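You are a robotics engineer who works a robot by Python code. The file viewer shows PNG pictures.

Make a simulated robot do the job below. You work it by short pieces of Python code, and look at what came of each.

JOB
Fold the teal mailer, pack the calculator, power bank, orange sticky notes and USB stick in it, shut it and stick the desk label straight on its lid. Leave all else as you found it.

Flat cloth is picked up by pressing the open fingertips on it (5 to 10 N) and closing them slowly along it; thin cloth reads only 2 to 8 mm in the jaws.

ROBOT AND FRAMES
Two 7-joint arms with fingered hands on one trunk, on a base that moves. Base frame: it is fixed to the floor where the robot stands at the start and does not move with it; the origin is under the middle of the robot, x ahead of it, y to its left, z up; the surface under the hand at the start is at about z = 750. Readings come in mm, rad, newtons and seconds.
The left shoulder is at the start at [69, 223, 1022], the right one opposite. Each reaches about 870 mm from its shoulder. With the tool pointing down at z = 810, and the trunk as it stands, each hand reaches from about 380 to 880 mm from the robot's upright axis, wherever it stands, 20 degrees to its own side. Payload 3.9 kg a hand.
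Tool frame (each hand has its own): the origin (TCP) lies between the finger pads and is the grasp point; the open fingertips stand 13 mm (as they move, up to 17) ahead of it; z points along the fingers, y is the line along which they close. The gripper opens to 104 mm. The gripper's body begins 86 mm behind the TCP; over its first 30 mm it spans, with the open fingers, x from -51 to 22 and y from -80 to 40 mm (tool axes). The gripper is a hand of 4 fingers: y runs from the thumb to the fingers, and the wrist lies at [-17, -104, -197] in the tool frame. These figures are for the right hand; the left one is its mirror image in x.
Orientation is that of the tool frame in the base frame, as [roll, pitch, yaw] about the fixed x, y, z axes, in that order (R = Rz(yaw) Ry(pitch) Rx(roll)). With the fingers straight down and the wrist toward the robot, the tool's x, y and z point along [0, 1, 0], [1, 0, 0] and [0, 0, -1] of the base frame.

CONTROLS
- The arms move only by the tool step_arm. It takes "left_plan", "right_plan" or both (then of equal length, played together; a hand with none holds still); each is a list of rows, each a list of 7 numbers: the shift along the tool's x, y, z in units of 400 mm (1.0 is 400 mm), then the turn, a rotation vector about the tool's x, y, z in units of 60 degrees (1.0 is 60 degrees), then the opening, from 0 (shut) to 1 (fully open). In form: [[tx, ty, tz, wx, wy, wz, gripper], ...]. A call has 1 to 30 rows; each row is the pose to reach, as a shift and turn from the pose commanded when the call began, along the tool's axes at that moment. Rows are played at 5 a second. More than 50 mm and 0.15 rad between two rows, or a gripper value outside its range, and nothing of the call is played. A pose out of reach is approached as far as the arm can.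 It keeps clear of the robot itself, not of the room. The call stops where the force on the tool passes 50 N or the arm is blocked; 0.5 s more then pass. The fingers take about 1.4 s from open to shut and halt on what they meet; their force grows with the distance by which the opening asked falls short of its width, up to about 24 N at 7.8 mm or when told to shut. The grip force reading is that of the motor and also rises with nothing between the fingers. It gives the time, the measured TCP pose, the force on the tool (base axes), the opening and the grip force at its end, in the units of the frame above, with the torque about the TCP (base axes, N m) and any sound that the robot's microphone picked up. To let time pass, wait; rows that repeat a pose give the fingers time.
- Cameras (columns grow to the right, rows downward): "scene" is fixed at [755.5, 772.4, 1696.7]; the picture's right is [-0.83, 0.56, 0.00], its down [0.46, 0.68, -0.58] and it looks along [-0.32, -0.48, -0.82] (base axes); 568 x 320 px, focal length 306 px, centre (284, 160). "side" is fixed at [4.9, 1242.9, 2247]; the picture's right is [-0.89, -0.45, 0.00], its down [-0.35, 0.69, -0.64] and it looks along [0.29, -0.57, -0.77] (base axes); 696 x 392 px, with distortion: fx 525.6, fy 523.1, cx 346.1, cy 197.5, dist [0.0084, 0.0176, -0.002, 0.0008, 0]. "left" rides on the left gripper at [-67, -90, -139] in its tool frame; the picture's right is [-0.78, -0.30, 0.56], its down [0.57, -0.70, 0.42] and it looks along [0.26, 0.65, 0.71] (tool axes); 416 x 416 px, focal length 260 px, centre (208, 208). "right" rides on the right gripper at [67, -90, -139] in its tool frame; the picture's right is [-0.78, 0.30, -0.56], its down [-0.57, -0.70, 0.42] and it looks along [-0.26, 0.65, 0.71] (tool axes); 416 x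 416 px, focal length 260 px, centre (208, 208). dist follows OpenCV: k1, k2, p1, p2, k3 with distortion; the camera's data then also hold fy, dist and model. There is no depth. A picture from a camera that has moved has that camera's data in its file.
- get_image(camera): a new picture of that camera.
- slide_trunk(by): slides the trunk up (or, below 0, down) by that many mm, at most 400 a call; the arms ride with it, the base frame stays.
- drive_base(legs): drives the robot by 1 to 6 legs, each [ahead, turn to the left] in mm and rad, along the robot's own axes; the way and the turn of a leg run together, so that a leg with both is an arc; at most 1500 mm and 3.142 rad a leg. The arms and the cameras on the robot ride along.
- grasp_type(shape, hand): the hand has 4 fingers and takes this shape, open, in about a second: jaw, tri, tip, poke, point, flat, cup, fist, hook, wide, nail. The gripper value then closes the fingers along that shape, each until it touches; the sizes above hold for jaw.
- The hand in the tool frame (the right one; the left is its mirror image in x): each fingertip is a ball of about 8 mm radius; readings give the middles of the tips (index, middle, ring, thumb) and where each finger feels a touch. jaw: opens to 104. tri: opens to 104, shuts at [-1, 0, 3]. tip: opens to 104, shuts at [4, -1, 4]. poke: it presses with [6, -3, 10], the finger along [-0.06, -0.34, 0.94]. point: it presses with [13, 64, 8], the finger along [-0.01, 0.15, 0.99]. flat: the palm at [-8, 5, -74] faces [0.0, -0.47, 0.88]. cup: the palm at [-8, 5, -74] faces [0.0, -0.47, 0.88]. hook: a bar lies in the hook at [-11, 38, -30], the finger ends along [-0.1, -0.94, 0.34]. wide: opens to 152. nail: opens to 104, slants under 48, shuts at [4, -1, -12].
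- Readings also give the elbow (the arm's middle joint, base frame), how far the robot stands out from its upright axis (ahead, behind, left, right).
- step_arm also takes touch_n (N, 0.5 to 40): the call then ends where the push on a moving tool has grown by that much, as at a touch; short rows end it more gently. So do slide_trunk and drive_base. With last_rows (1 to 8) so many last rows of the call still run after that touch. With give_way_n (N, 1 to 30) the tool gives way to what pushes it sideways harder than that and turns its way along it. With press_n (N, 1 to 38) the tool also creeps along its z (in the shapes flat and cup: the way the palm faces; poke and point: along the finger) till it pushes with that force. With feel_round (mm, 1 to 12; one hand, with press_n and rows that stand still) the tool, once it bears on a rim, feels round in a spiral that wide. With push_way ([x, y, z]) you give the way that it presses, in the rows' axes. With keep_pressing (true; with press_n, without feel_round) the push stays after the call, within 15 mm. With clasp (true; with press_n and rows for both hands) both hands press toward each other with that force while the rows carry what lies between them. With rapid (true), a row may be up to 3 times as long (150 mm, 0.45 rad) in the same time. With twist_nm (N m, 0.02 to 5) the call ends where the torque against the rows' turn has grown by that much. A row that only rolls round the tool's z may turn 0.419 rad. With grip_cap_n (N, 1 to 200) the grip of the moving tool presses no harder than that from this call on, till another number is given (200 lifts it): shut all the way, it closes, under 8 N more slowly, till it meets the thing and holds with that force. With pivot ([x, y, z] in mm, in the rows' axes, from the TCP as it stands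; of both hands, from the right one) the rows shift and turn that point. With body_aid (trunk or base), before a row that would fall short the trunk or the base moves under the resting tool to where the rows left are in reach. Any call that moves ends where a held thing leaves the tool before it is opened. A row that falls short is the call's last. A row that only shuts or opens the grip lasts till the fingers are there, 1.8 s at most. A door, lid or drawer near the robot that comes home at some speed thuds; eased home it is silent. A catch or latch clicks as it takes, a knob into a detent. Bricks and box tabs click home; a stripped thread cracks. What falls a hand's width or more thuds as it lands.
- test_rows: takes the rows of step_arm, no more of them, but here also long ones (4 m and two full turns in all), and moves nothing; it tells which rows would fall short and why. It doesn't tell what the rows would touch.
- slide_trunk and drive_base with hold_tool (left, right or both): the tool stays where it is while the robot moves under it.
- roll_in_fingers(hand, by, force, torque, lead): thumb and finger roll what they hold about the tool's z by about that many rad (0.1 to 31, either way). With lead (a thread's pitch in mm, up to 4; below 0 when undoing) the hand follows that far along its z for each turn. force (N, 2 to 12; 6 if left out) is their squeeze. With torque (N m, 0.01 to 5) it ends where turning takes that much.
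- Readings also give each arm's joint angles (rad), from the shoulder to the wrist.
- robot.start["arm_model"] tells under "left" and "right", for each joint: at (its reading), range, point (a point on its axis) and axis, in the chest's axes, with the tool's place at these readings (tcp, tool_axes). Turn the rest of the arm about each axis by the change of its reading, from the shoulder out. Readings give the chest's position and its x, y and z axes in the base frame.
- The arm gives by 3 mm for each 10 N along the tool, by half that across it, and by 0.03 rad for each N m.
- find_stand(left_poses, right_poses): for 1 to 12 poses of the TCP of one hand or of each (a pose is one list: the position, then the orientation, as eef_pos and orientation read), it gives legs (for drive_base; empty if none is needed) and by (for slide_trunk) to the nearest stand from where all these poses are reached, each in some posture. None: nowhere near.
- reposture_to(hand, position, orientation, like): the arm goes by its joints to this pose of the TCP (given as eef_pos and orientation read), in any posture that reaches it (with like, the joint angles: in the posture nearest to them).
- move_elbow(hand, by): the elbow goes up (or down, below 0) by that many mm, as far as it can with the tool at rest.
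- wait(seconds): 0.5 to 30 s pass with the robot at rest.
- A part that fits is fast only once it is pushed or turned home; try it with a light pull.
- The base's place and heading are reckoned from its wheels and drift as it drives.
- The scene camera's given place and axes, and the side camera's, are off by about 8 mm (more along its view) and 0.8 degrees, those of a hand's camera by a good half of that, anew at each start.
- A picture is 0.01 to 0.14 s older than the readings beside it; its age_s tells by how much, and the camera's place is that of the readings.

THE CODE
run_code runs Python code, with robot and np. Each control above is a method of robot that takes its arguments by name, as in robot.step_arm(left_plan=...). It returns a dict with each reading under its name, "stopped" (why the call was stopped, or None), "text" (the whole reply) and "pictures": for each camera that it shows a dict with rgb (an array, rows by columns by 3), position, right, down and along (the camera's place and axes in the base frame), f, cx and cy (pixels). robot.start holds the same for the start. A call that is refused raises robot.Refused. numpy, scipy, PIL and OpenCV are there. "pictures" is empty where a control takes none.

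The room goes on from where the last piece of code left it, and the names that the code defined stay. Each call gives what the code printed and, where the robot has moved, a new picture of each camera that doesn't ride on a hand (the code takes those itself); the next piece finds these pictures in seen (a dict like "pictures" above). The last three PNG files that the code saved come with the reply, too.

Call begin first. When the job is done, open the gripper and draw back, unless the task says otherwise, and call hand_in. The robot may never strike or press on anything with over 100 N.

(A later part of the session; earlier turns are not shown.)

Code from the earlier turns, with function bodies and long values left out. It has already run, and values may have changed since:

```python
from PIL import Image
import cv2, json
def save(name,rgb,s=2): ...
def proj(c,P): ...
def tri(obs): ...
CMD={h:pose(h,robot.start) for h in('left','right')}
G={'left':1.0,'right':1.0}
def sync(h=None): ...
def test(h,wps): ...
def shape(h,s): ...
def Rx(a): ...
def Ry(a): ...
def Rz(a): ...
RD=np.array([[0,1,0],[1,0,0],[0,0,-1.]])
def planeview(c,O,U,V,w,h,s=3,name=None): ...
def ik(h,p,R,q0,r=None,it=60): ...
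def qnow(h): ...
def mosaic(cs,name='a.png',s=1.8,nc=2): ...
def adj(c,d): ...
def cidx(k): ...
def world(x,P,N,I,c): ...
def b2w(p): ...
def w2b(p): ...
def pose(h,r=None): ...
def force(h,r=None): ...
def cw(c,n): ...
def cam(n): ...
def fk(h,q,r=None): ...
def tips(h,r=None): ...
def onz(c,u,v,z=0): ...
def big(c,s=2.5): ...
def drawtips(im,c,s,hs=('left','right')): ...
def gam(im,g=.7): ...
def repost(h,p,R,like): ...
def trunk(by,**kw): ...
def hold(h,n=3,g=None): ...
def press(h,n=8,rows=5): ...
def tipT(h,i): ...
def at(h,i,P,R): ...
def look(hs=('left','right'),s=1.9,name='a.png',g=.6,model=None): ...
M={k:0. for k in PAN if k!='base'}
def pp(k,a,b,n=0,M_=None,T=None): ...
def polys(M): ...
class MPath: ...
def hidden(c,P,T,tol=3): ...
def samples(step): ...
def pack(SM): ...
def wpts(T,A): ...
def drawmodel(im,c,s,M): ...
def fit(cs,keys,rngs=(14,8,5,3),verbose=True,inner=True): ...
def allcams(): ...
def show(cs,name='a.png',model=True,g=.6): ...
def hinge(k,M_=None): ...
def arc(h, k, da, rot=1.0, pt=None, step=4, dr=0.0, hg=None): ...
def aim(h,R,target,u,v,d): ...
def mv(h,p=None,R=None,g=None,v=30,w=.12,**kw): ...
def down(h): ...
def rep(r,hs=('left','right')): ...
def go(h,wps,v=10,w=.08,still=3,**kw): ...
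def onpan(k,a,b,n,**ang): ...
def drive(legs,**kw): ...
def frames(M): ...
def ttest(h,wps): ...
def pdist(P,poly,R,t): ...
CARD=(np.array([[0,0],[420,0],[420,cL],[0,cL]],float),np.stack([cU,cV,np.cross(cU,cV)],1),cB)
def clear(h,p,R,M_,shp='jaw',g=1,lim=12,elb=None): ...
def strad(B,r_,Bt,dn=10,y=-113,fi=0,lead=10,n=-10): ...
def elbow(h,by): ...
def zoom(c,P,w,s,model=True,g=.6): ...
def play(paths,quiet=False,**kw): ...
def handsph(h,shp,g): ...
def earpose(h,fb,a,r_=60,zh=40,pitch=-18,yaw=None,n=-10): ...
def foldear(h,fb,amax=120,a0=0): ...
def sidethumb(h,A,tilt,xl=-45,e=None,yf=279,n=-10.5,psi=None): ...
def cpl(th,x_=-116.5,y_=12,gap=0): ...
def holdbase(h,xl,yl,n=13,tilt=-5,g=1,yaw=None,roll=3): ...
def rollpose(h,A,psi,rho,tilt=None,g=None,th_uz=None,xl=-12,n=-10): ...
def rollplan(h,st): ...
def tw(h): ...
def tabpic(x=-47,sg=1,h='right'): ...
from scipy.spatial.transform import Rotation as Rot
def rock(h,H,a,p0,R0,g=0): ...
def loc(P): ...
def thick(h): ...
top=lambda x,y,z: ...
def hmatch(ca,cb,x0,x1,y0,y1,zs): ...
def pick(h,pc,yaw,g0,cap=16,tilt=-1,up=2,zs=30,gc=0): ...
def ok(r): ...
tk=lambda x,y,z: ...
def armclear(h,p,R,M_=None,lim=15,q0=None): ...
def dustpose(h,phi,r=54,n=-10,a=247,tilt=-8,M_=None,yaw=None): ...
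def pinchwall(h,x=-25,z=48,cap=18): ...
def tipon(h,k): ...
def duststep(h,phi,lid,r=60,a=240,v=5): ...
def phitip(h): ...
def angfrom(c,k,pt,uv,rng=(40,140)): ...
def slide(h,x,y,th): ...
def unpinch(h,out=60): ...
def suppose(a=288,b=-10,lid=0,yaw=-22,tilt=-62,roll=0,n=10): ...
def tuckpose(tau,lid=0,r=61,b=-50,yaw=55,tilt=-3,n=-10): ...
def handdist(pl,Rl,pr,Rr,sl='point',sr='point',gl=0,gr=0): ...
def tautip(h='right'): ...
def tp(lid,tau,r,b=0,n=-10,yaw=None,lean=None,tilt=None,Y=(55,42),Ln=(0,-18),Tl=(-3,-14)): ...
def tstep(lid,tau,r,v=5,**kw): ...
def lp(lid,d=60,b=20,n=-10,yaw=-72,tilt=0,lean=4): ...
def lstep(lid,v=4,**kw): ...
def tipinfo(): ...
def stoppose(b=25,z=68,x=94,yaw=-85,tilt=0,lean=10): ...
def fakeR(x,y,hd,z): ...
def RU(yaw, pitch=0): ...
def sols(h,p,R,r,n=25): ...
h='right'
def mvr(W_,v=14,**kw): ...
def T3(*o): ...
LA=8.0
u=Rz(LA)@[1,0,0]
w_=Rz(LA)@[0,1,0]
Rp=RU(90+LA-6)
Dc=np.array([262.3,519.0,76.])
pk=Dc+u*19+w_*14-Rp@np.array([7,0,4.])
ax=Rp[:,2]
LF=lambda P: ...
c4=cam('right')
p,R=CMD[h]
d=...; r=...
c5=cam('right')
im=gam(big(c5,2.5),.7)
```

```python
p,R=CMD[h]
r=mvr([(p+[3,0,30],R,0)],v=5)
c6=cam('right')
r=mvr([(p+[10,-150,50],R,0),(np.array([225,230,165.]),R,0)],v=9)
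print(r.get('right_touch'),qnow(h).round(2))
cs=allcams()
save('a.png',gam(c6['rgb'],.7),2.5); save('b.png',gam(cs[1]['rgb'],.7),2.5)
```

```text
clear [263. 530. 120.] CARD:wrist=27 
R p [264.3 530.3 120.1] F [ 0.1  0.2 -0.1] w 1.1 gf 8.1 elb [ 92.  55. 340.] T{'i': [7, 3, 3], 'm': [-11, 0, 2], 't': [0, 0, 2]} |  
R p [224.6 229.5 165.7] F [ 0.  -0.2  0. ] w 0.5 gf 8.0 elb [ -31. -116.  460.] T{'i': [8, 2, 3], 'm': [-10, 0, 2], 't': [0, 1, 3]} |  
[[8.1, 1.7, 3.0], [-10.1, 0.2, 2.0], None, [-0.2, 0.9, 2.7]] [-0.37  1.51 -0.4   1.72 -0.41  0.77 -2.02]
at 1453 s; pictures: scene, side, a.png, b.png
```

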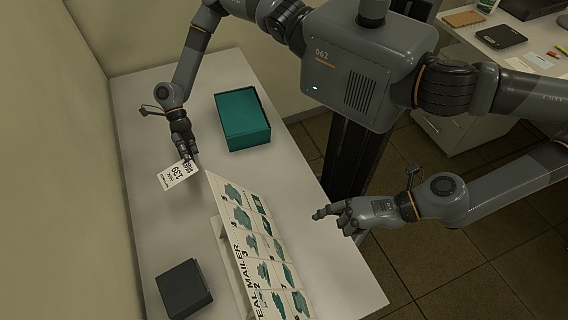

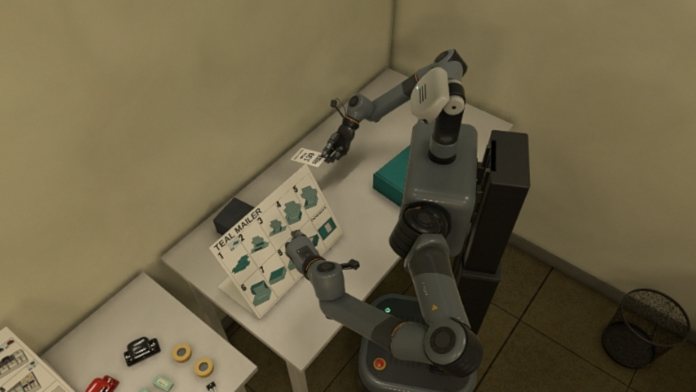

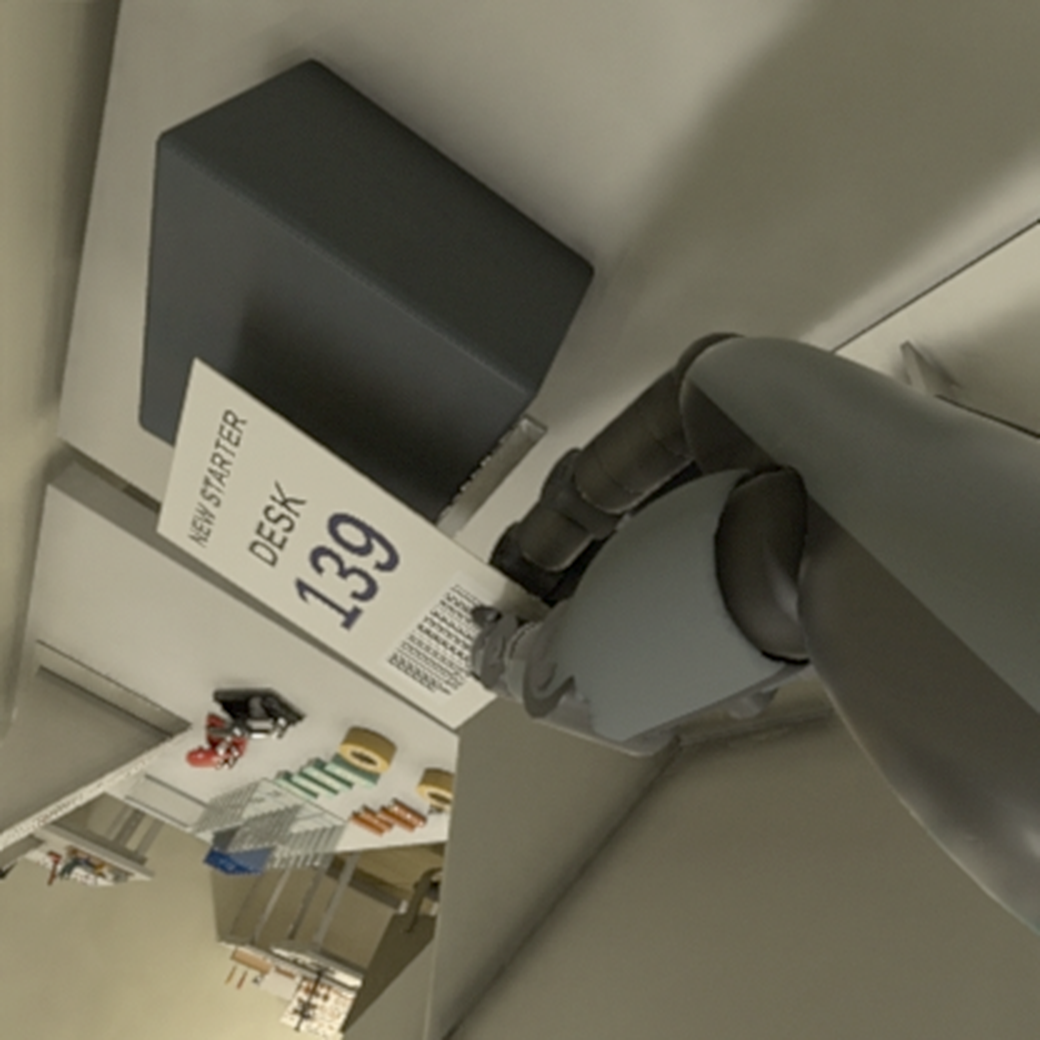

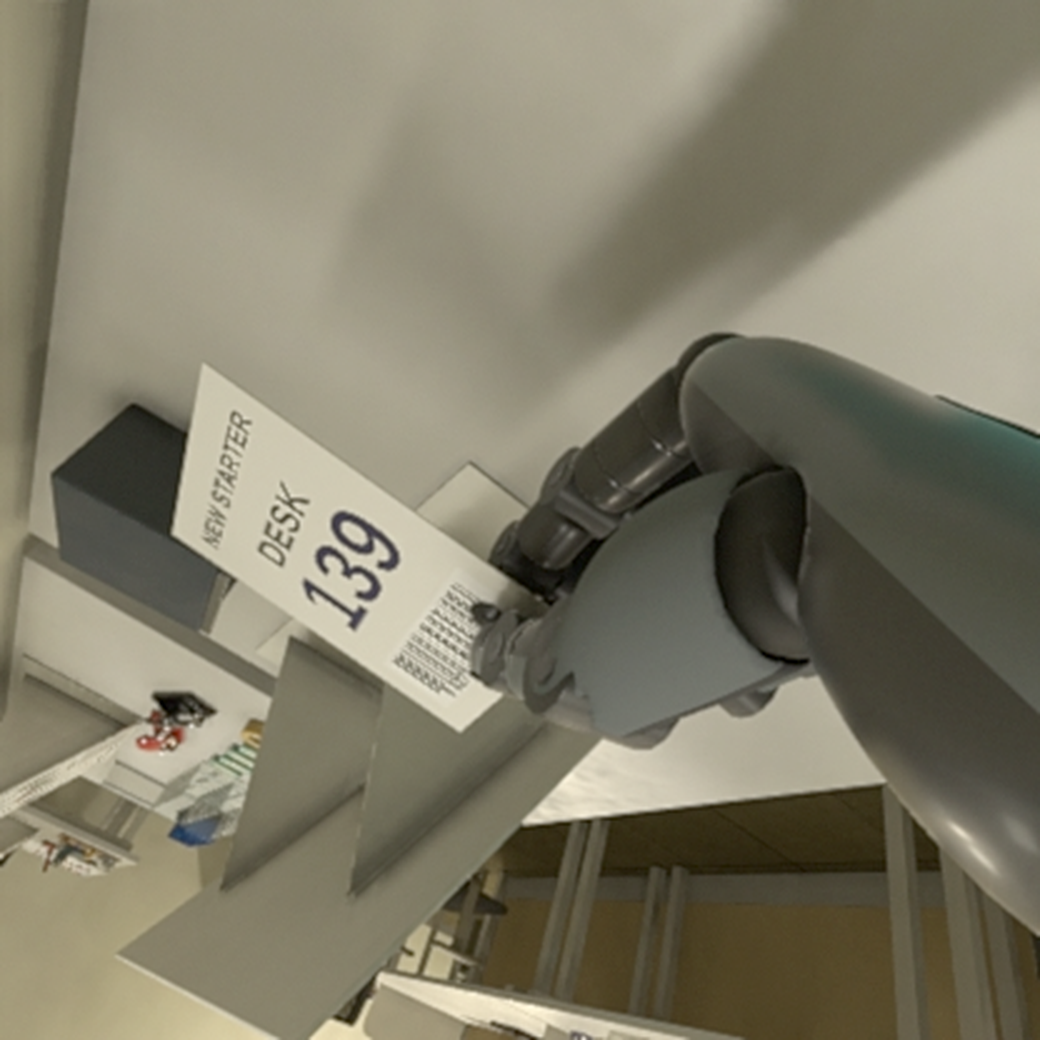

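```python
p,R=CMD[h]
r=mvr([(np.array([170,150,200.]),R,0)],v=10)
r=drive([[-200,0]],hold_tool='right'); print(r['stopped'],r.get('right_touch'),qnow(h).round(2))
c7=cam('right'); save('a.png',gam(c7['rgb'],.7),2)
Rpl=RU(78,28); ppl=np.array([-75,-15,115.])
for st in ((-490,220,0,489),(-490,220,-12,489),(-560,180,-10,489),(-560,180,5,489)):
    r=fakeR(*st); s=[a for a in sols('right',ppl,Rpl,r,20) if a[1][6]<0 and a[1][5]>-.2]; print(st,len(s))
    for a in s[:2]: print('   ',a)
    s=sols('left',np.array([-10,95,90.]),Rz(-75)@RD,r,12); print('   L',s[:1])
```

```text
R p [170.4 150.7 201.4] F [ 0.2 -0.3 -0.1] w 0.5 gf 8.5 elb [-108. -141.  501.] T{'i': [8, 1, 3], 'm': [-10, 0, 2], 't': [-1, 1, 2]} |  
L p [-233.4  565.4  301.1] F [-0.7 -0.5 -0.1] w 0.1 gf 0.0 elb [-725.  648.  542.]  | R p [172.7 154.8 201.3] F [-0.1 -0.3  0.1] w 0.1 gf 8.9 elb [-141. -158.  420.] T{'i': [8, 1, 4], 'm': [-10, 0, 2], 't': [-1, 0, 3]} |  
chest [-487.36  222.45  491.  ]
None [[8.0, 1.3, 3.6], [-10.2, 0.2, 1.6], None, [-1.0, 0.4, 2.7]] [ 0.18  1.36 -0.63  1.29 -0.59  1.04 -1.8 ]
(-490, 220, 0, 489) 7
    (0.65, array([-0.12,  1.26, -0.32,  1.86, -1.59,  1.06, -1.17]), array([-415., -276.,  389.]), 477, 195)
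    (0.65, array([-0.09,  1.3 , -0.37,  1.87, -1.55,  1.02, -1.17]), array([-410., -280.,  401.]), 477, 195)
   L [(0.8, array([ 1.06,  0.53, -1.48,  1.71,  0.98, -0.68,  0.21]), array([-149.,  515.,  378.]), 189, 188)]
(-490, 220, -12, 489) 5
    (0.76, array([ 0.41,  1.17, -0.79,  1.75, -1.58,  1.07, -1.15]), array([-415., -280.,  383.]), 477, 195)
    (0.76, array([ 0.49,  1.22, -0.9 ,  1.75, -1.52,  1.01, -1.15]), array([-407., -285.,  400.]), 477, 195)
   L [(0.66, array([ 0.4 ,  0.44, -0.8 ,  1.86,  0.68, -1.13, -0.13]), array([-220.,  486.,  249.]), 192, 188)]
(-560, 180, -10, 489) 5
    (0.94, array([ 0.63,  1.04, -0.94,  1.57, -1.57,  1.07, -1.09]), array([-408., -296.,  378.]), 477, 195)
    (0.94, array([ 0.82,  1.12, -1.22,  1.58, -1.4 ,  0.93, -1.1 ]), array([-390., -303.,  417.]), 477, 195)
   L [(0.8, array([ 0.92,  0.78, -1.28,  1.71,  1.14, -0.69, -0.02]), array([-195.,  492.,  379.]), 194, 188)]
(-560, 180, 5, 489) 8
    (0.77, array([ 0.13,  1.29, -0.54,  1.75, -1.53,  0.99, -1.09]), array([-398., -303.,  399.]), 477, 195)
    (0.77, array([ 0.03,  1.14, -0.34,  1.74, -1.66,  1.13, -1.09]), array([-415., -291.,  361.]), 477, 195)
   L [(0.78, array([ 1.34,  0.38, -1.78,  1.05, -0.88,  0.5 ,  2.22]), array([-210.,  446.,  434.]), 194, 188)]
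at 1460 s; pictures: scene, side, a.png
```

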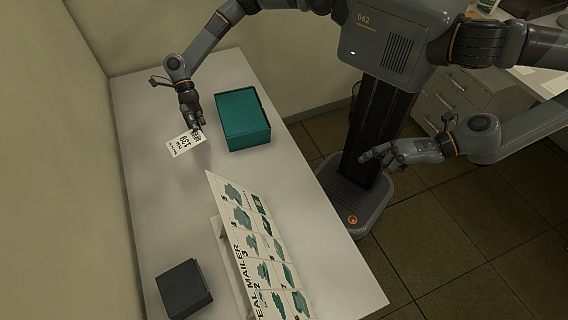

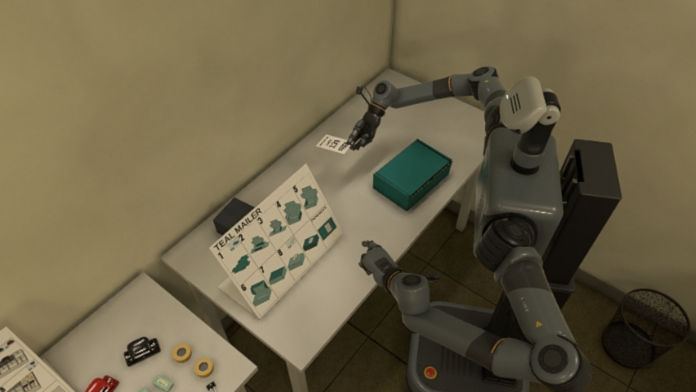

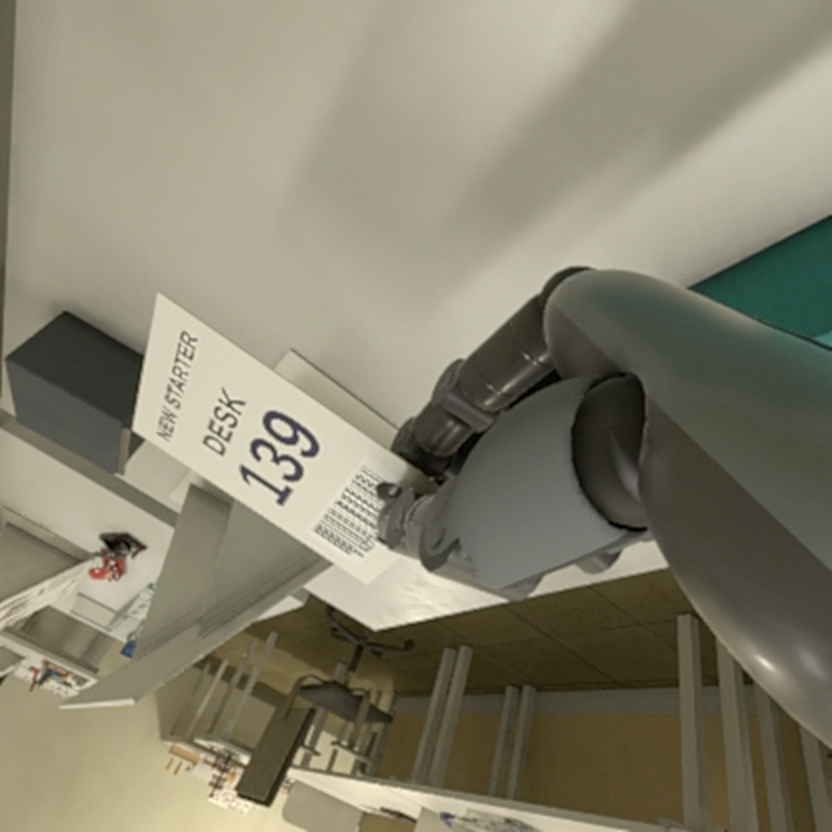

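```python
p,R=CMD[h]
r=mvr([(np.array([40,-10,200.]),RU(86,10),0)],v=11)
r=drive([[-80,0],[0,np.radians(-35)]],hold_tool='right'); print(r['stopped'],r.get('right_touch'),qnow(h).round(2),qnow('left').round(2))
r=mvr([(np.array([-70,-60,165.]),RU(80,22),0)],v=10)
cs=allcams(); show(cs)
```

```text
R p [ 39.5 -11.  200.1] F [-0.3  0.1  0.4] w 0.0 gf 7.7 elb [-283. -232.  507.] T{'i': [8, 1, 3], 'm': [-11, 1, 2], 't': [0, 1, 2]} |  
L p [-152.   314.7  300.3] F [-0.5 -0.3 -0.8] w 0.1 gf 0.2 elb [-499.  667.  542.]  | R p [ 37.3 -18.8 197.7] F [ 0.7 -0.8  0.2] w 0.0 gf 8.5 elb [-328. -247.  382.] T{'i': [8, 1, 3], 'm': [-10, 0, 2], 't': [-1, 1, 4]} |  
chest [-558.6   183.85  491.3 ]
None [[7.9, 1.3, 3.2], [-10.2, -0.5, 1.6], None, [-0.9, 1.1, 3.7]] [ 0.81  0.86 -0.89  1.04 -1.14  1.27 -1.58] [ 1.88  2.32 -2.57  2.52 -0.68  0.21  1.71]
R p [-69.3 -60.  164.9] F [-0.1 -0.2 -0.1] w 0.0 gf 9.1 elb [-422. -313.  417.] T{'i': [8, 2, 3], 'm': [-9, 0, 2], 't': [-1, 1, 3]} |
at 1476 s; pictures: scene, side, a.png
```

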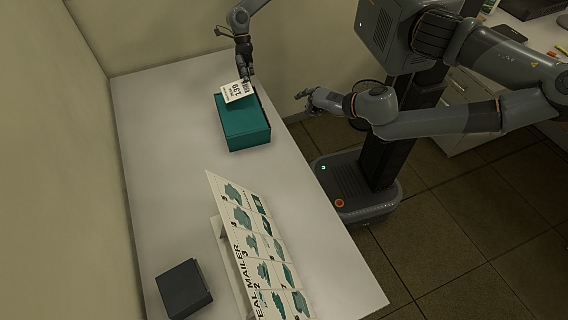

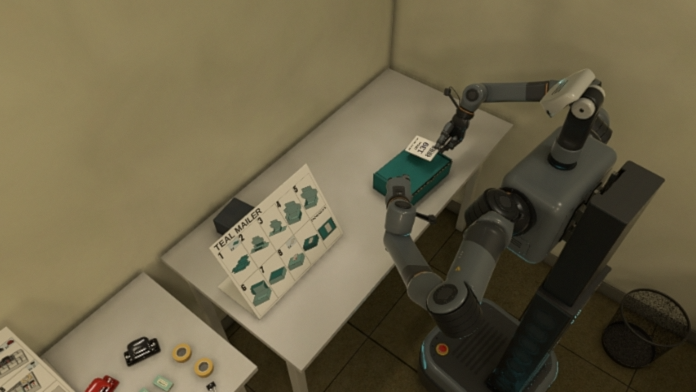

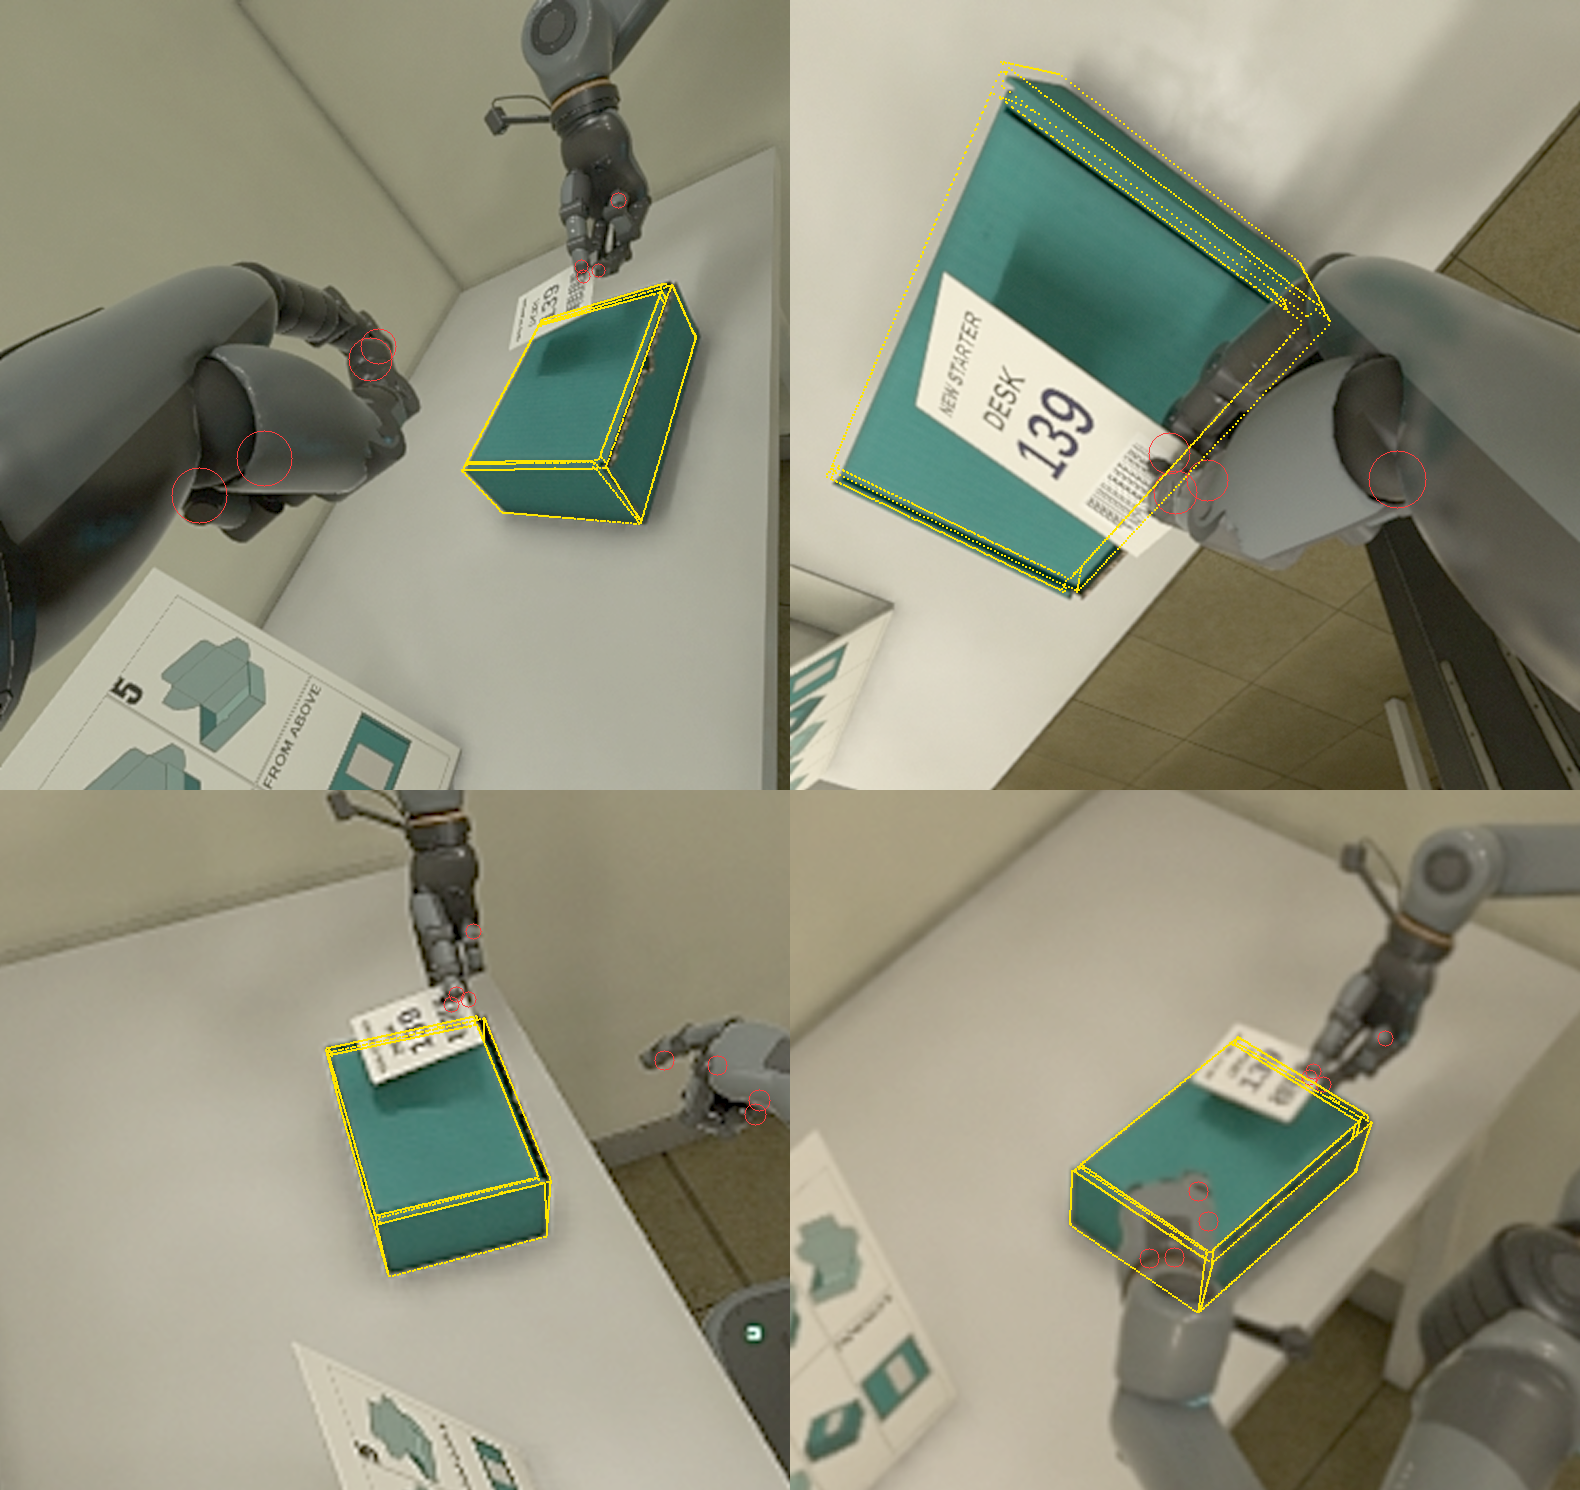

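```python
M0=dict(M)
fit(cs[:2],['x','y','th'],(12,8,5,3)); Mh=dict(M)
p,R=CMD['left']; print(p,np.degrees(np.arctan2(R[1,1],R[0,1])))
W_=[(np.array([-105,345,170.]),Rz(-5)@Ry(-22)@RD,G['left'])]
print(clear('left',*W_[0][:2],M,'point'),armclear('left',*W_[0][:2]))
t=ttest('left',[w[:2] for w in W_]); print(t)
if t.startswith('every'):
    ok(go('left',W_,v=16)); cl=cam('left'); save('a.png',gam(cl['rgb'],.7),2.5)
    _,Rc,tc=CARD
    s=6; U,V=np.meshgrid(np.arange(0,200*s)/s,np.arange(0,130*s)/s)
    P=(Rc@np.stack([190-U.ravel(),130-V.ravel(),0*U.ravel()])).T+tc
    uv=proj(cl,P).reshape(*U.shape,2).astype(np.float32)-.5
    Image.fromarray(gam(cv2.remap(np.ascontiguousarray(cl['rgb']),uv[...,0],uv[...,1],cv2.INTER_CUBIC),.7)).save('b.png')
```

```text
x=-15.1±0.1 y=1.2±0.2 th=-6.1±0.1 n [157, 135] med 0.55
[-152.01  314.66  300.3 ] -54.44050260231328
 
left hand would fall short: row 1 (row 1: joint 3, 4 at its end (1 is at the shoulder); short by 141.0 mm and 0.855 rad; another posture of the arm reaches the last pose; with body_aid the robot looks for a place from which the rows are in reach)
at 1476 s; pictures: scene, side
```

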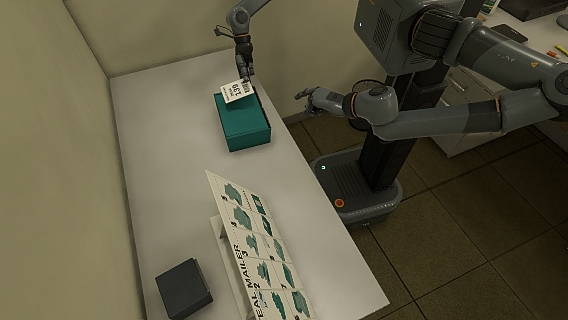

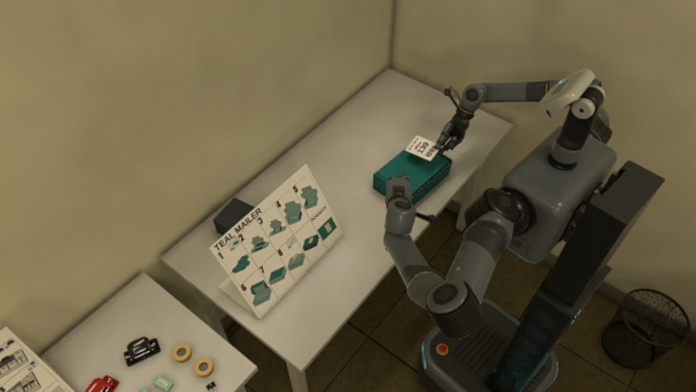

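```python
from scipy.optimize import least_squares
from scipy.ndimage import map_coordinates
LL,LW=114.,76.
def labpts(T,uv): return np.c_[uv,np.zeros(len(uv))]@T[0].T+T[1]
def edgesamp():
    o=[]
    for s in np.linspace(32,111,16): o.append(((s,0),(0,-1)))
    for s in np.linspace(3,111,20): o.append(((s,LW),(0,1)))
    for s in np.linspace(3,73,14): o.append(((LL,s),(1,0)))
    for s in np.linspace(52,73,6): o.append(((0,s),(-1,0)))
    return np.array([a for a,b in o],float),np.array([b for a,b in o],float)
def fitlabel(cams,T,pin=None,rngs=(6,3,2),E=None,flat=None):
    E0,N0=E or edgesamp()
    for rg in rngs:
        obs=[]
        for c in cams:
            gI=c['rgb'].astype(float)[...,0]
            a=proj(c,labpts(T,E0));tg=proj(c,labpts(T,E0+N0[:,::-1]*[1,-1]))-a;o=proj(c,labpts(T,E0+N0))-a
            n=tg[:,::-1]*[1,-1];n/=np.linalg.norm(n,axis=1)[:,None];n*=np.sign((n*o).sum(1))[:,None]
            ss=np.arange(-rg,rg+.01,.1)
            for i in range(len(a)):
                f=lambda d:map_coordinates(gI,[a[i,1]-.5+n[i,1]*(ss+d),a[i,0]-.5+n[i,0]*(ss+d)],order=1,mode='nearest')
                gd=f(-.7)-f(.7);j=gd.argmax()
                if gd[j]>12 and 0<j<len(ss)-1: obs.append((c,i,a[i]+n[i]*ss[j],n[i]))
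        def mk(x): return (T[0]@Rot.from_rotvec(x[:3]).as_matrix(),T[1]+x[3:])
        def res(x):
            T2=mk(x);P=labpts(T2,E0);r=[float((proj(c,P[i])[0]-m)@n) for c,i,m,n in obs]
            if pin is not None:r.append(2*(pin-T2[1])@T2[0][:,2])
            if flat is not None:r+=list(5*(labpts(T2,np.array([[0,0],[LL,0],[0,LW]]))-flat[0])@flat[1])
            return r
        s=least_squares(res,np.zeros(6),loss='soft_l1',f_scale=.4,x_scale=[.01]*3+[1]*3);T=mk(s.x)
    print('label fit n',len(obs),'med',np.median(np.abs(s.fun)).round(2));return T
def drawlab(im,c,s,T,col=(255,60,60)):
    q=(proj(c,labpts(T,np.array([[0,0],[LL,0],[LL,LW],[0,LW]])))*s*16).astype(np.int32)
    cv2.polylines(im,[q],True,col,1,cv2.LINE_AA,4)
def linfo(T):
    Z=Rz(-M['th']);C=[loc(P) for P in labpts(T,np.array([[0,0],[LL,0],[LL,LW],[0,LW],[LL/2,LW/2]]))]
    print('corners D A B C, centre',np.round(C,1).tolist()); a=Z@T[0][:,0];b=Z@T[0][:,1]
    print('yaw',np.degrees(np.arctan2(a[1],a[0])).round(2),'pitch up',np.degrees(np.arcsin(a[2])).round(1),'roll (left up)',np.degrees(np.arcsin(b[2])).round(1))
p,R=pose('right');cr=cs[1]
pin=p+R@np.array([-1,.7,3])
T0=(R@Rp.T@Rz(LA),p+R@Rp.T@(Dc-pk))
pts2=np.array([[LL,0],[LL,LW],[0,LW]]);ob=np.array([[154,272],[126,406],[347,556]])/1.9
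def mk0(x): return (T0[0]@Rot.from_rotvec(x[:3]).as_matrix(),T0[1]+x[3:])
s=least_squares(lambda x:np.r_[(proj(cr,labpts(mk0(x),pts2))-ob).ravel(),(pin-mk0(x)[1])@mk0(x)[0][:,2],x[3:]*.05],np.zeros(6));print(s.x,s.fun.round(1))
TL=fitlabel([cr],mk0(s.x),pin); linfo(TL); print('pinch in label',(TL[0].T@(pin-TL[1])).round(1),[(TL[0].T@(t-TL[1])).round(1) for t in tips('right')])
ims=[]
for c in cs[:2]:
    im=gam(big(c,1.9),.7);drawlab(im,c,1.9,TL);drawmodel(im,c,1.9,M);ims.append(im)
Image.fromarray(np.hstack(ims)).save('a.png')
```

```text
[ 0.13  0.13  0.05  1.55 -3.51 -0.32] [ 0.1 -0.   0.   0.1 -0.1 -0.1 -0.1  0.1 -0.2 -0. ]
label fit n 56 med 0.09
corners D A B C, centre [[-56.9, -80.2, 170.8], [55.1, -77.0, 150.0], [49.4, -3.8, 130.6], [-62.6, -6.9, 151.4], [-3.8, -42.0, 150.7]]
yaw 1.62 pitch up -10.5 roll (left up) -14.8
pinch in label [10.4 16.9 -1.5] [array([19.1, 16.2, -7.3]), array([ 1.6, 17.5, -8.2]), array([-29.2, -44.2,   6.5]), array([10.6, 16.5,  5.6])]
at 1476 s; pictures: a.png
```

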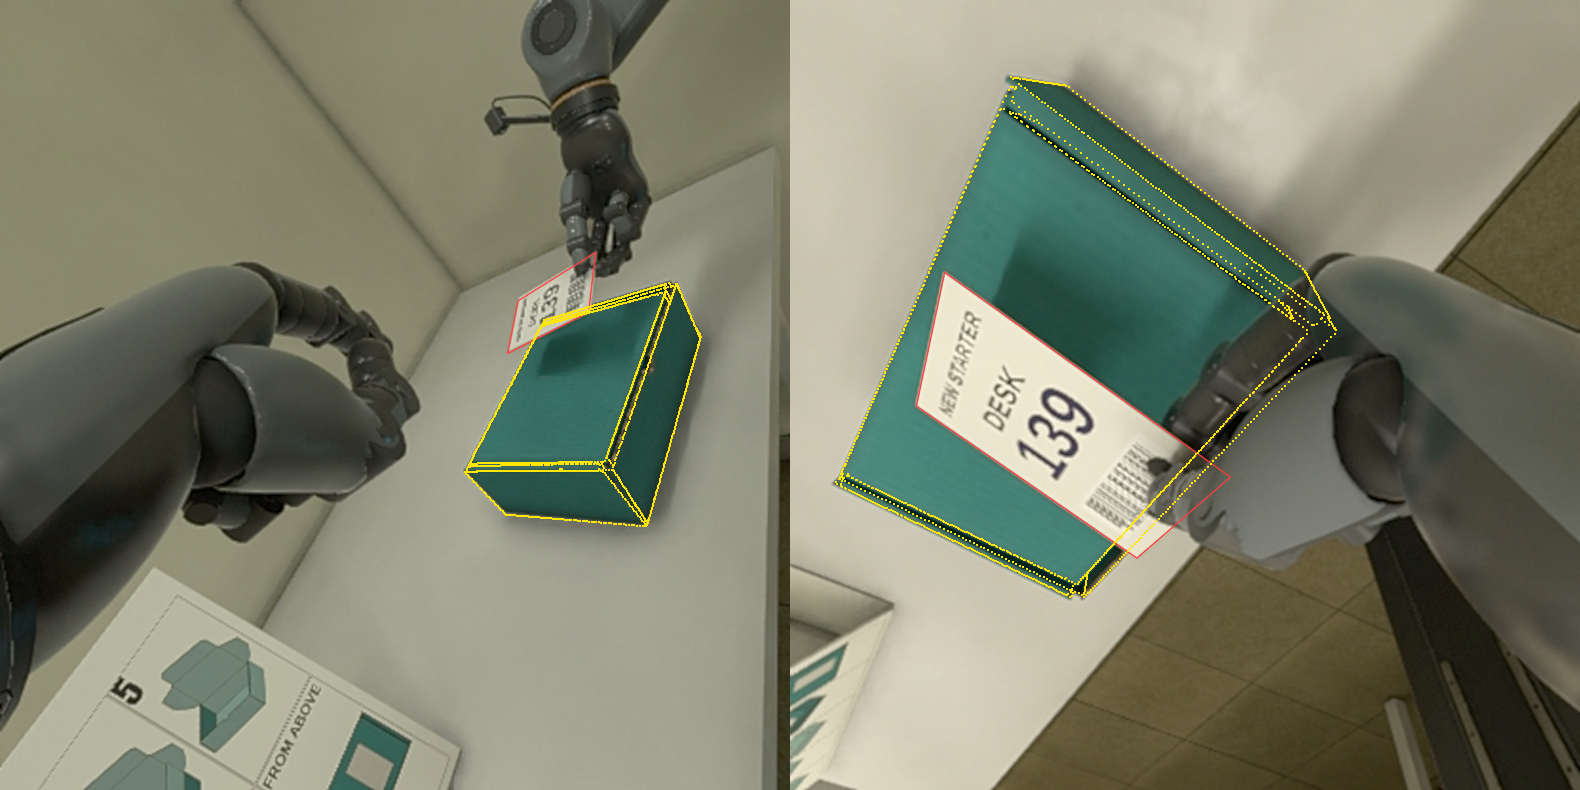

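```python
M.update(lid=90.6)
def rel(T):
    p,R=pose('right');return (R.T@T[0],R.T@(T[1]-p))
RELT=rel(TL)
zl=lambda x:79.8+(x+61)*.026
def labtarget(roll=-24,dz=0,cx=.8,cy=-18,yaw=0):
    Z=Rz(M['th']);Rl=Z@Rz(yaw)@Ry(-1.5)@Rx(roll)
    mid=np.array([M['x'],M['y'],0])+Z@np.array([cx,cy+LW/2,zl(cx)+dz])
    return Rl,mid-Rl@np.array([LL/2,LW,0])
def toolfor(T):
    R=T[0]@RELT[0].T;return T[1]-R@RELT[1],R
for roll in (-20,-24,-27):
    p,R=toolfor(labtarget(roll)); print(roll,p.round(1),clear('right',p,R,M,'jaw',0,lim=14))
    print('  ring pip',loc(p+R@[-33,28,-36]).round(), 'pitch',np.degrees(np.arcsin(-R[2,2])).round(1))
r=mvr([(*toolfor(labtarget(-24,35)),0),(*toolfor(labtarget(-24,15)),0)],v=7,w=.05)
def lfinger(P,yaw=-80,tilt=0):
    R=Rz(M['th']+yaw)@Ry(tilt)@RD; return P-R@np.array([-13,65,-1.]),R
Tt=labtarget(-24); Pc=Tt[0]@[22,69,0]+Tt[1]
pL,RL=lfinger(Pc+[0,0,9])
W_=[(np.array([-80,220,215.]),Rz(-70)@Ry(-8)@RD,G['left']),(pL+[0,45,55],RL,G['left'])]
print(handdist(pL,RL,*toolfor(Tt),sr='jaw'),ttest('left',[w[:2] for w in W_]+[(pL,RL)]))
```

```text
-20 [-64.8 -32.2 101.1] F:rpip=-3 F:rpp=1 F:rdip=5 lid:rdip=-8 lid:rpip=-5 lid:mdip=-4 tuck:rpip=-5 tuck:rdip=-4 tuck:rtip=0 eFR:rmcp=10 eFR:mmcp=14 oR:rmcp=9 oR:mmcp=12 sR:rmcp=8 sR:mmcp=11 sR:rpp=13 iR:rmcp=8 iR:mmcp=11 iR:rpp=13 dR:mpp=13
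  ring pip [-80. -81.  85.] pitch 25.3
-24 [-64.7 -30.6 105.1] F:rpip=1 F:rdip=6 F:rtip=8 lid:rdip=-2 lid:rpip=1 lid:mdip=2 tuck:rdip=-1 tuck:rpip=1 tuck:rtip=4
  ring pip [-80. -80.  92.] pitch 29.2
-27 [-64.7 -29.3 108. ] F:rpip=5 F:rdip=7 F:rtip=10 lid:rdip=2 lid:mdip=6 lid:rtip=6 tuck:rdip=3 tuck:rpip=6 tuck:rtip=7
  ring pip [-80. -79.  97.] pitch 32.2
R p [-65.4 -31.4 120.3] F [ 0.1 -0.1  0. ] w 0.0 gf 8.4 elb [-418. -309.  408.] T{'i': [8, 3, 3], 'm': [-10, 0, 1], 't': [-2, 1, 2]} |  
('itip', 'ttip', 32) every row is in reach
at 1478 s; pictures: scene, side
```

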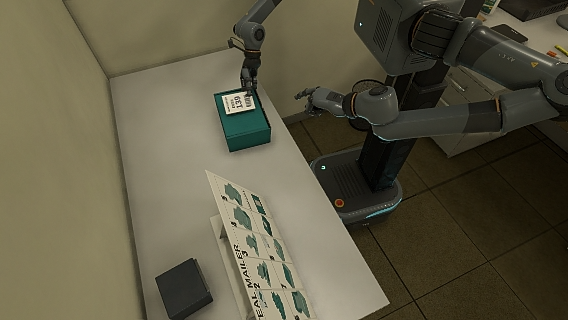

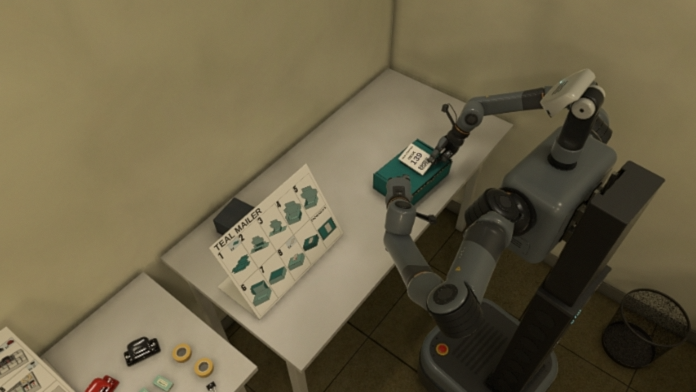

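```python
ok(go('left',W_,v=16))
def labnow(): 
    p,R=pose('right');return (R@RELT[0],p+R@RELT[1])
def look(fitbox=True,refit=True):
    global RELT,cs,TL
    cs=allcams()
    if fitbox: fit(cs[1:2],['x','y','th'],(5,3))
    TL=labnow()
    if refit:
        p,R=pose('right'); TL=fitlabel([cs[1]],TL,p+R@np.array([-1,.7,3])); RELT=rel(TL)
    linfo(TL); view(TL)
def view(T):
    ims=[]
    for c in cs[:2]:
        im=gam(big(c,2.2),.7);drawlab(im,c,2.2,T);ims.append(im)
    Image.fromarray(np.hstack(ims)).save('a.png')
look()
```

```text
L p [-125.7  282.7  272.2] F [-0.4 -0.2 -0.3] w 0.1 gf 0.1 elb [-396.  665.  584.]  |  {'left hand out of reach, approached as far as the arm can': 'row 4 (row 4: joint 3, 4 at its end (1 is at the shoulder); short by 9.0 mm and 0.017 rad)'}
Traceback (most recent call last):
  File "code212", line 1, in <module>
    ok(go('left',W_,v=16))
    ~~^^^^^^^^^^^^^^^^^^^^
  File "code133", line 2, in ok
    if r['stopped'] or r['short']: raise RuntimeError('stopped: '+str(r['stopped']))
                                   ^^^^^^^^^^^^^^^^^^^^^^^^^^^^^^^^^^^^^^^^^^^^^^^^^
RuntimeError: stopped: None
at 1480 s; pictures: scene, side
```

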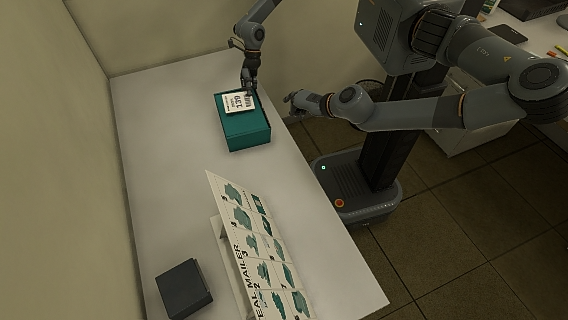

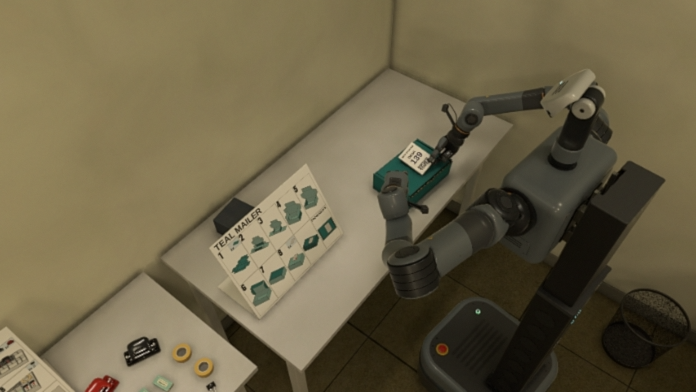

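```python
p,R=CMD['left'];g=G['left']
W_=[(np.array([-85,215,225.]),R,g),(np.array([-60,165,180.]),Rz(-78)@Ry(-6)@RD,g),(pL+[0,45,55],RL,g)]
t=ttest('left',[w[:2] for w in W_]+[(pL,RL)]); assert t.startswith('every'),t
ok(go('left',W_,v=11,w=.05)); print(qnow('left').round(2))
def labnow(): 
    p,R=pose('right');return (R@RELT[0],p+R@RELT[1])
def view(T):
    ims=[]
    for c in cs[:2]:
        im=gam(big(c,2.2),.7);drawlab(im,c,2.2,T);ims.append(im)
    Image.fromarray(np.hstack(ims)).save('a.png')
def look(fitbox=True,refit=True):
    global RELT,cs,TL
    cs=allcams()
    if fitbox: fit(cs[1:2],['x','y','th'],(5,3))
    TL=labnow()
    if refit:
        p,R=pose('right'); TL=fitlabel([cs[1]],TL,p+R@np.array([-1,.7,3])); RELT=rel(TL)
    linfo(TL); view(TL)
look()
```

```text
Traceback (most recent call last):
  File "code213", line 3, in <module>
    t=ttest('left',[w[:2] for w in W_]+[(pL,RL)]); assert t.startswith('every'),t
                                                          ~~~~~~~~~~~~^^^^^^^^^
AssertionError: left hand would fall short: row 1, 2 (row 1: joint 3, 4 at its end (1 is at the shoulder); short by 91.0 mm and 0.0 rad; another posture of the arm reaches the last pose; with body_aid the robot looks for a place from which the rows are in reach)
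at 1480 s; pictures: scene, side
```

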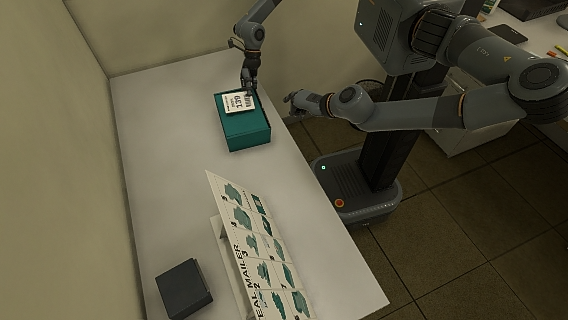

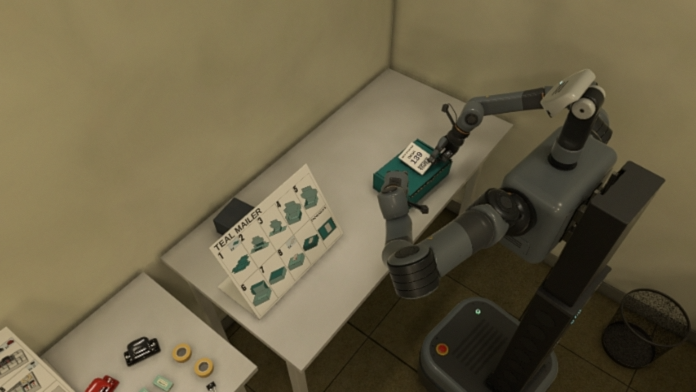

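```python
q0=qnow('left');print(q0.round(2),pose('left')[0])
pT,RT=np.array([-80,215,215.]),Rz(-78)@Ry(-6)@RD
ss=sols('left',pT,RT,None,40)
ss.sort(key=lambda a:np.abs(a[1]-q0).sum()-3*a[0])
for a in ss[:6]: print(a)
q1,e=ik('left',pT,RT,ss[0][1])
for s in np.linspace(0,1,6):
    p,R,pts,_=fk('left',q0+(q1-q0)*s); print(p.round(),'wrist',pts[5].round(),'elb',pts[3].round(),clear('left',p,R,M,'point',1,lim=60))
print(ik('left',pL,RL,q1))
```

```text
[ 1.91  1.94 -2.58  2.5  -0.03  0.01  1.19] [-125.74  282.69  272.2 ]
(0.11, array([ 1.91,  1.27, -2.45,  2.15,  0.29,  0.14,  1.14]), array([-238.,  565.,  622.]), 235, 304)
(0.31, array([ 1.74,  1.33, -2.25,  2.04, -0.32,  0.23,  1.69]), array([-242.,  583.,  593.]), 235, 304)
(0.55, array([ 1.38,  1.38, -1.78,  1.96, -0.88,  0.4 ,  2.17]), array([-252.,  606.,  543.]), 235, 304)
(0.23, array([ 1.73,  1.36, -2.05,  2.29,  1.65, -0.23, -0.16]), array([-247.,  587.,  597.]), 235, 304)
(0.58, array([ 1.07,  1.37, -1.4 ,  1.93, -1.12,  0.55,  2.34]), array([-262.,  618.,  501.]), 235, 304)
(0.22, array([ 1.21,  1.42, -1.49,  2.29,  1.52, -0.47, -0.15]), array([-264.,  618.,  528.]), 235, 304)
[-127.  283.  271.] wrist [-196.  429.  424.] elb [-398.  666.  579.] 
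[-118.  277.  256.] wrist [-173.  420.  418.] elb [-362.  655.  592.] 
[-108.  268.  243.] wrist [-150.  407.  413.] elb [-328.  639.  602.] 
[-97. 255. 232.] wrist [-128.  389.  408.] elb [-295.  618.  611.] 
[-88. 238. 223.] wrist [-107.  367.  404.] elb [-265.  593.  617.] 
[-80. 215. 215.] wrist [-89. 340. 400.] elb [-238.  565.  622.] 
(array([ 1.65,  0.6 , -2.3 ,  1.59,  0.51,  0.16,  1.11]), np.float64(1.9196701602645353e-05))
at 1480 s; pictures: none, as the robot has not moved
```

```python
q1,e=ik('left',pT,RT,[1.7,1.3,-2.2,2.04,-0.3,0.25,1.7])
r=repost('left',pT,RT,q1); print(r['stopped'])
g=G['left']; W_=[(pL+[0,45,55],RL,g)]
t=ttest('left',[w[:2] for w in W_]+[(pL,RL)]); assert t.startswith('every'),t
ok(go('left',W_,v=11,w=.05)); print(qnow('left').round(2))
def labnow(): 
    p,R=pose('right');return (R@RELT[0],p+R@RELT[1])
def view(T):
    ims=[]
    for c in cs[:2]:
        im=gam(big(c,2.2),.7);drawlab(im,c,2.2,T);ims.append(im)
    Image.fromarray(np.hstack(ims)).save('a.png')
def look(fitbox=True,refit=True):
    global RELT,cs,TL
    cs=allcams()
    if fitbox: fit(cs[1:2],['x','y','th'],(5,3))
    TL=labnow()
    if refit:
        p,R=pose('right'); TL=fitlabel([cs[1]],TL,p+R@np.array([-1,.7,3])); RELT=rel(TL)
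    linfo(TL); view(TL)
look()
```

```text
L p [-79.3 215.2 214.7] F [-0.1  0.6  0.2] w 0.1 gf 0.2 elb [-242.  581.  590.]  |  
[ 1.74  1.33 -2.24  2.04 -0.36  0.24  1.73]
None
L p [-40.1 128.  147.6] F [ 0.  -0.5 -0.1] w 0.1 gf 0.0 elb [-166.  476.  554.]  |  
[ 1.64  0.85 -2.18  1.64 -0.25  0.3   1.72]
x=-14.3±0.2 y=0.9±0.2 th=-6.1±0.1 n [95] med 0.1
label fit n 56 med 0.09
corners D A B C, centre [[-58.0, -50.2, 126.8], [55.9, -49.9, 131.8], [57.1, 19.3, 100.3], [-56.8, 19.0, 95.4], [-0.5, -15.4, 113.6]]
yaw 0.13 pitch up 2.5 roll (left up) -24.4
at 1484 s; pictures: scene, side, a.png
```

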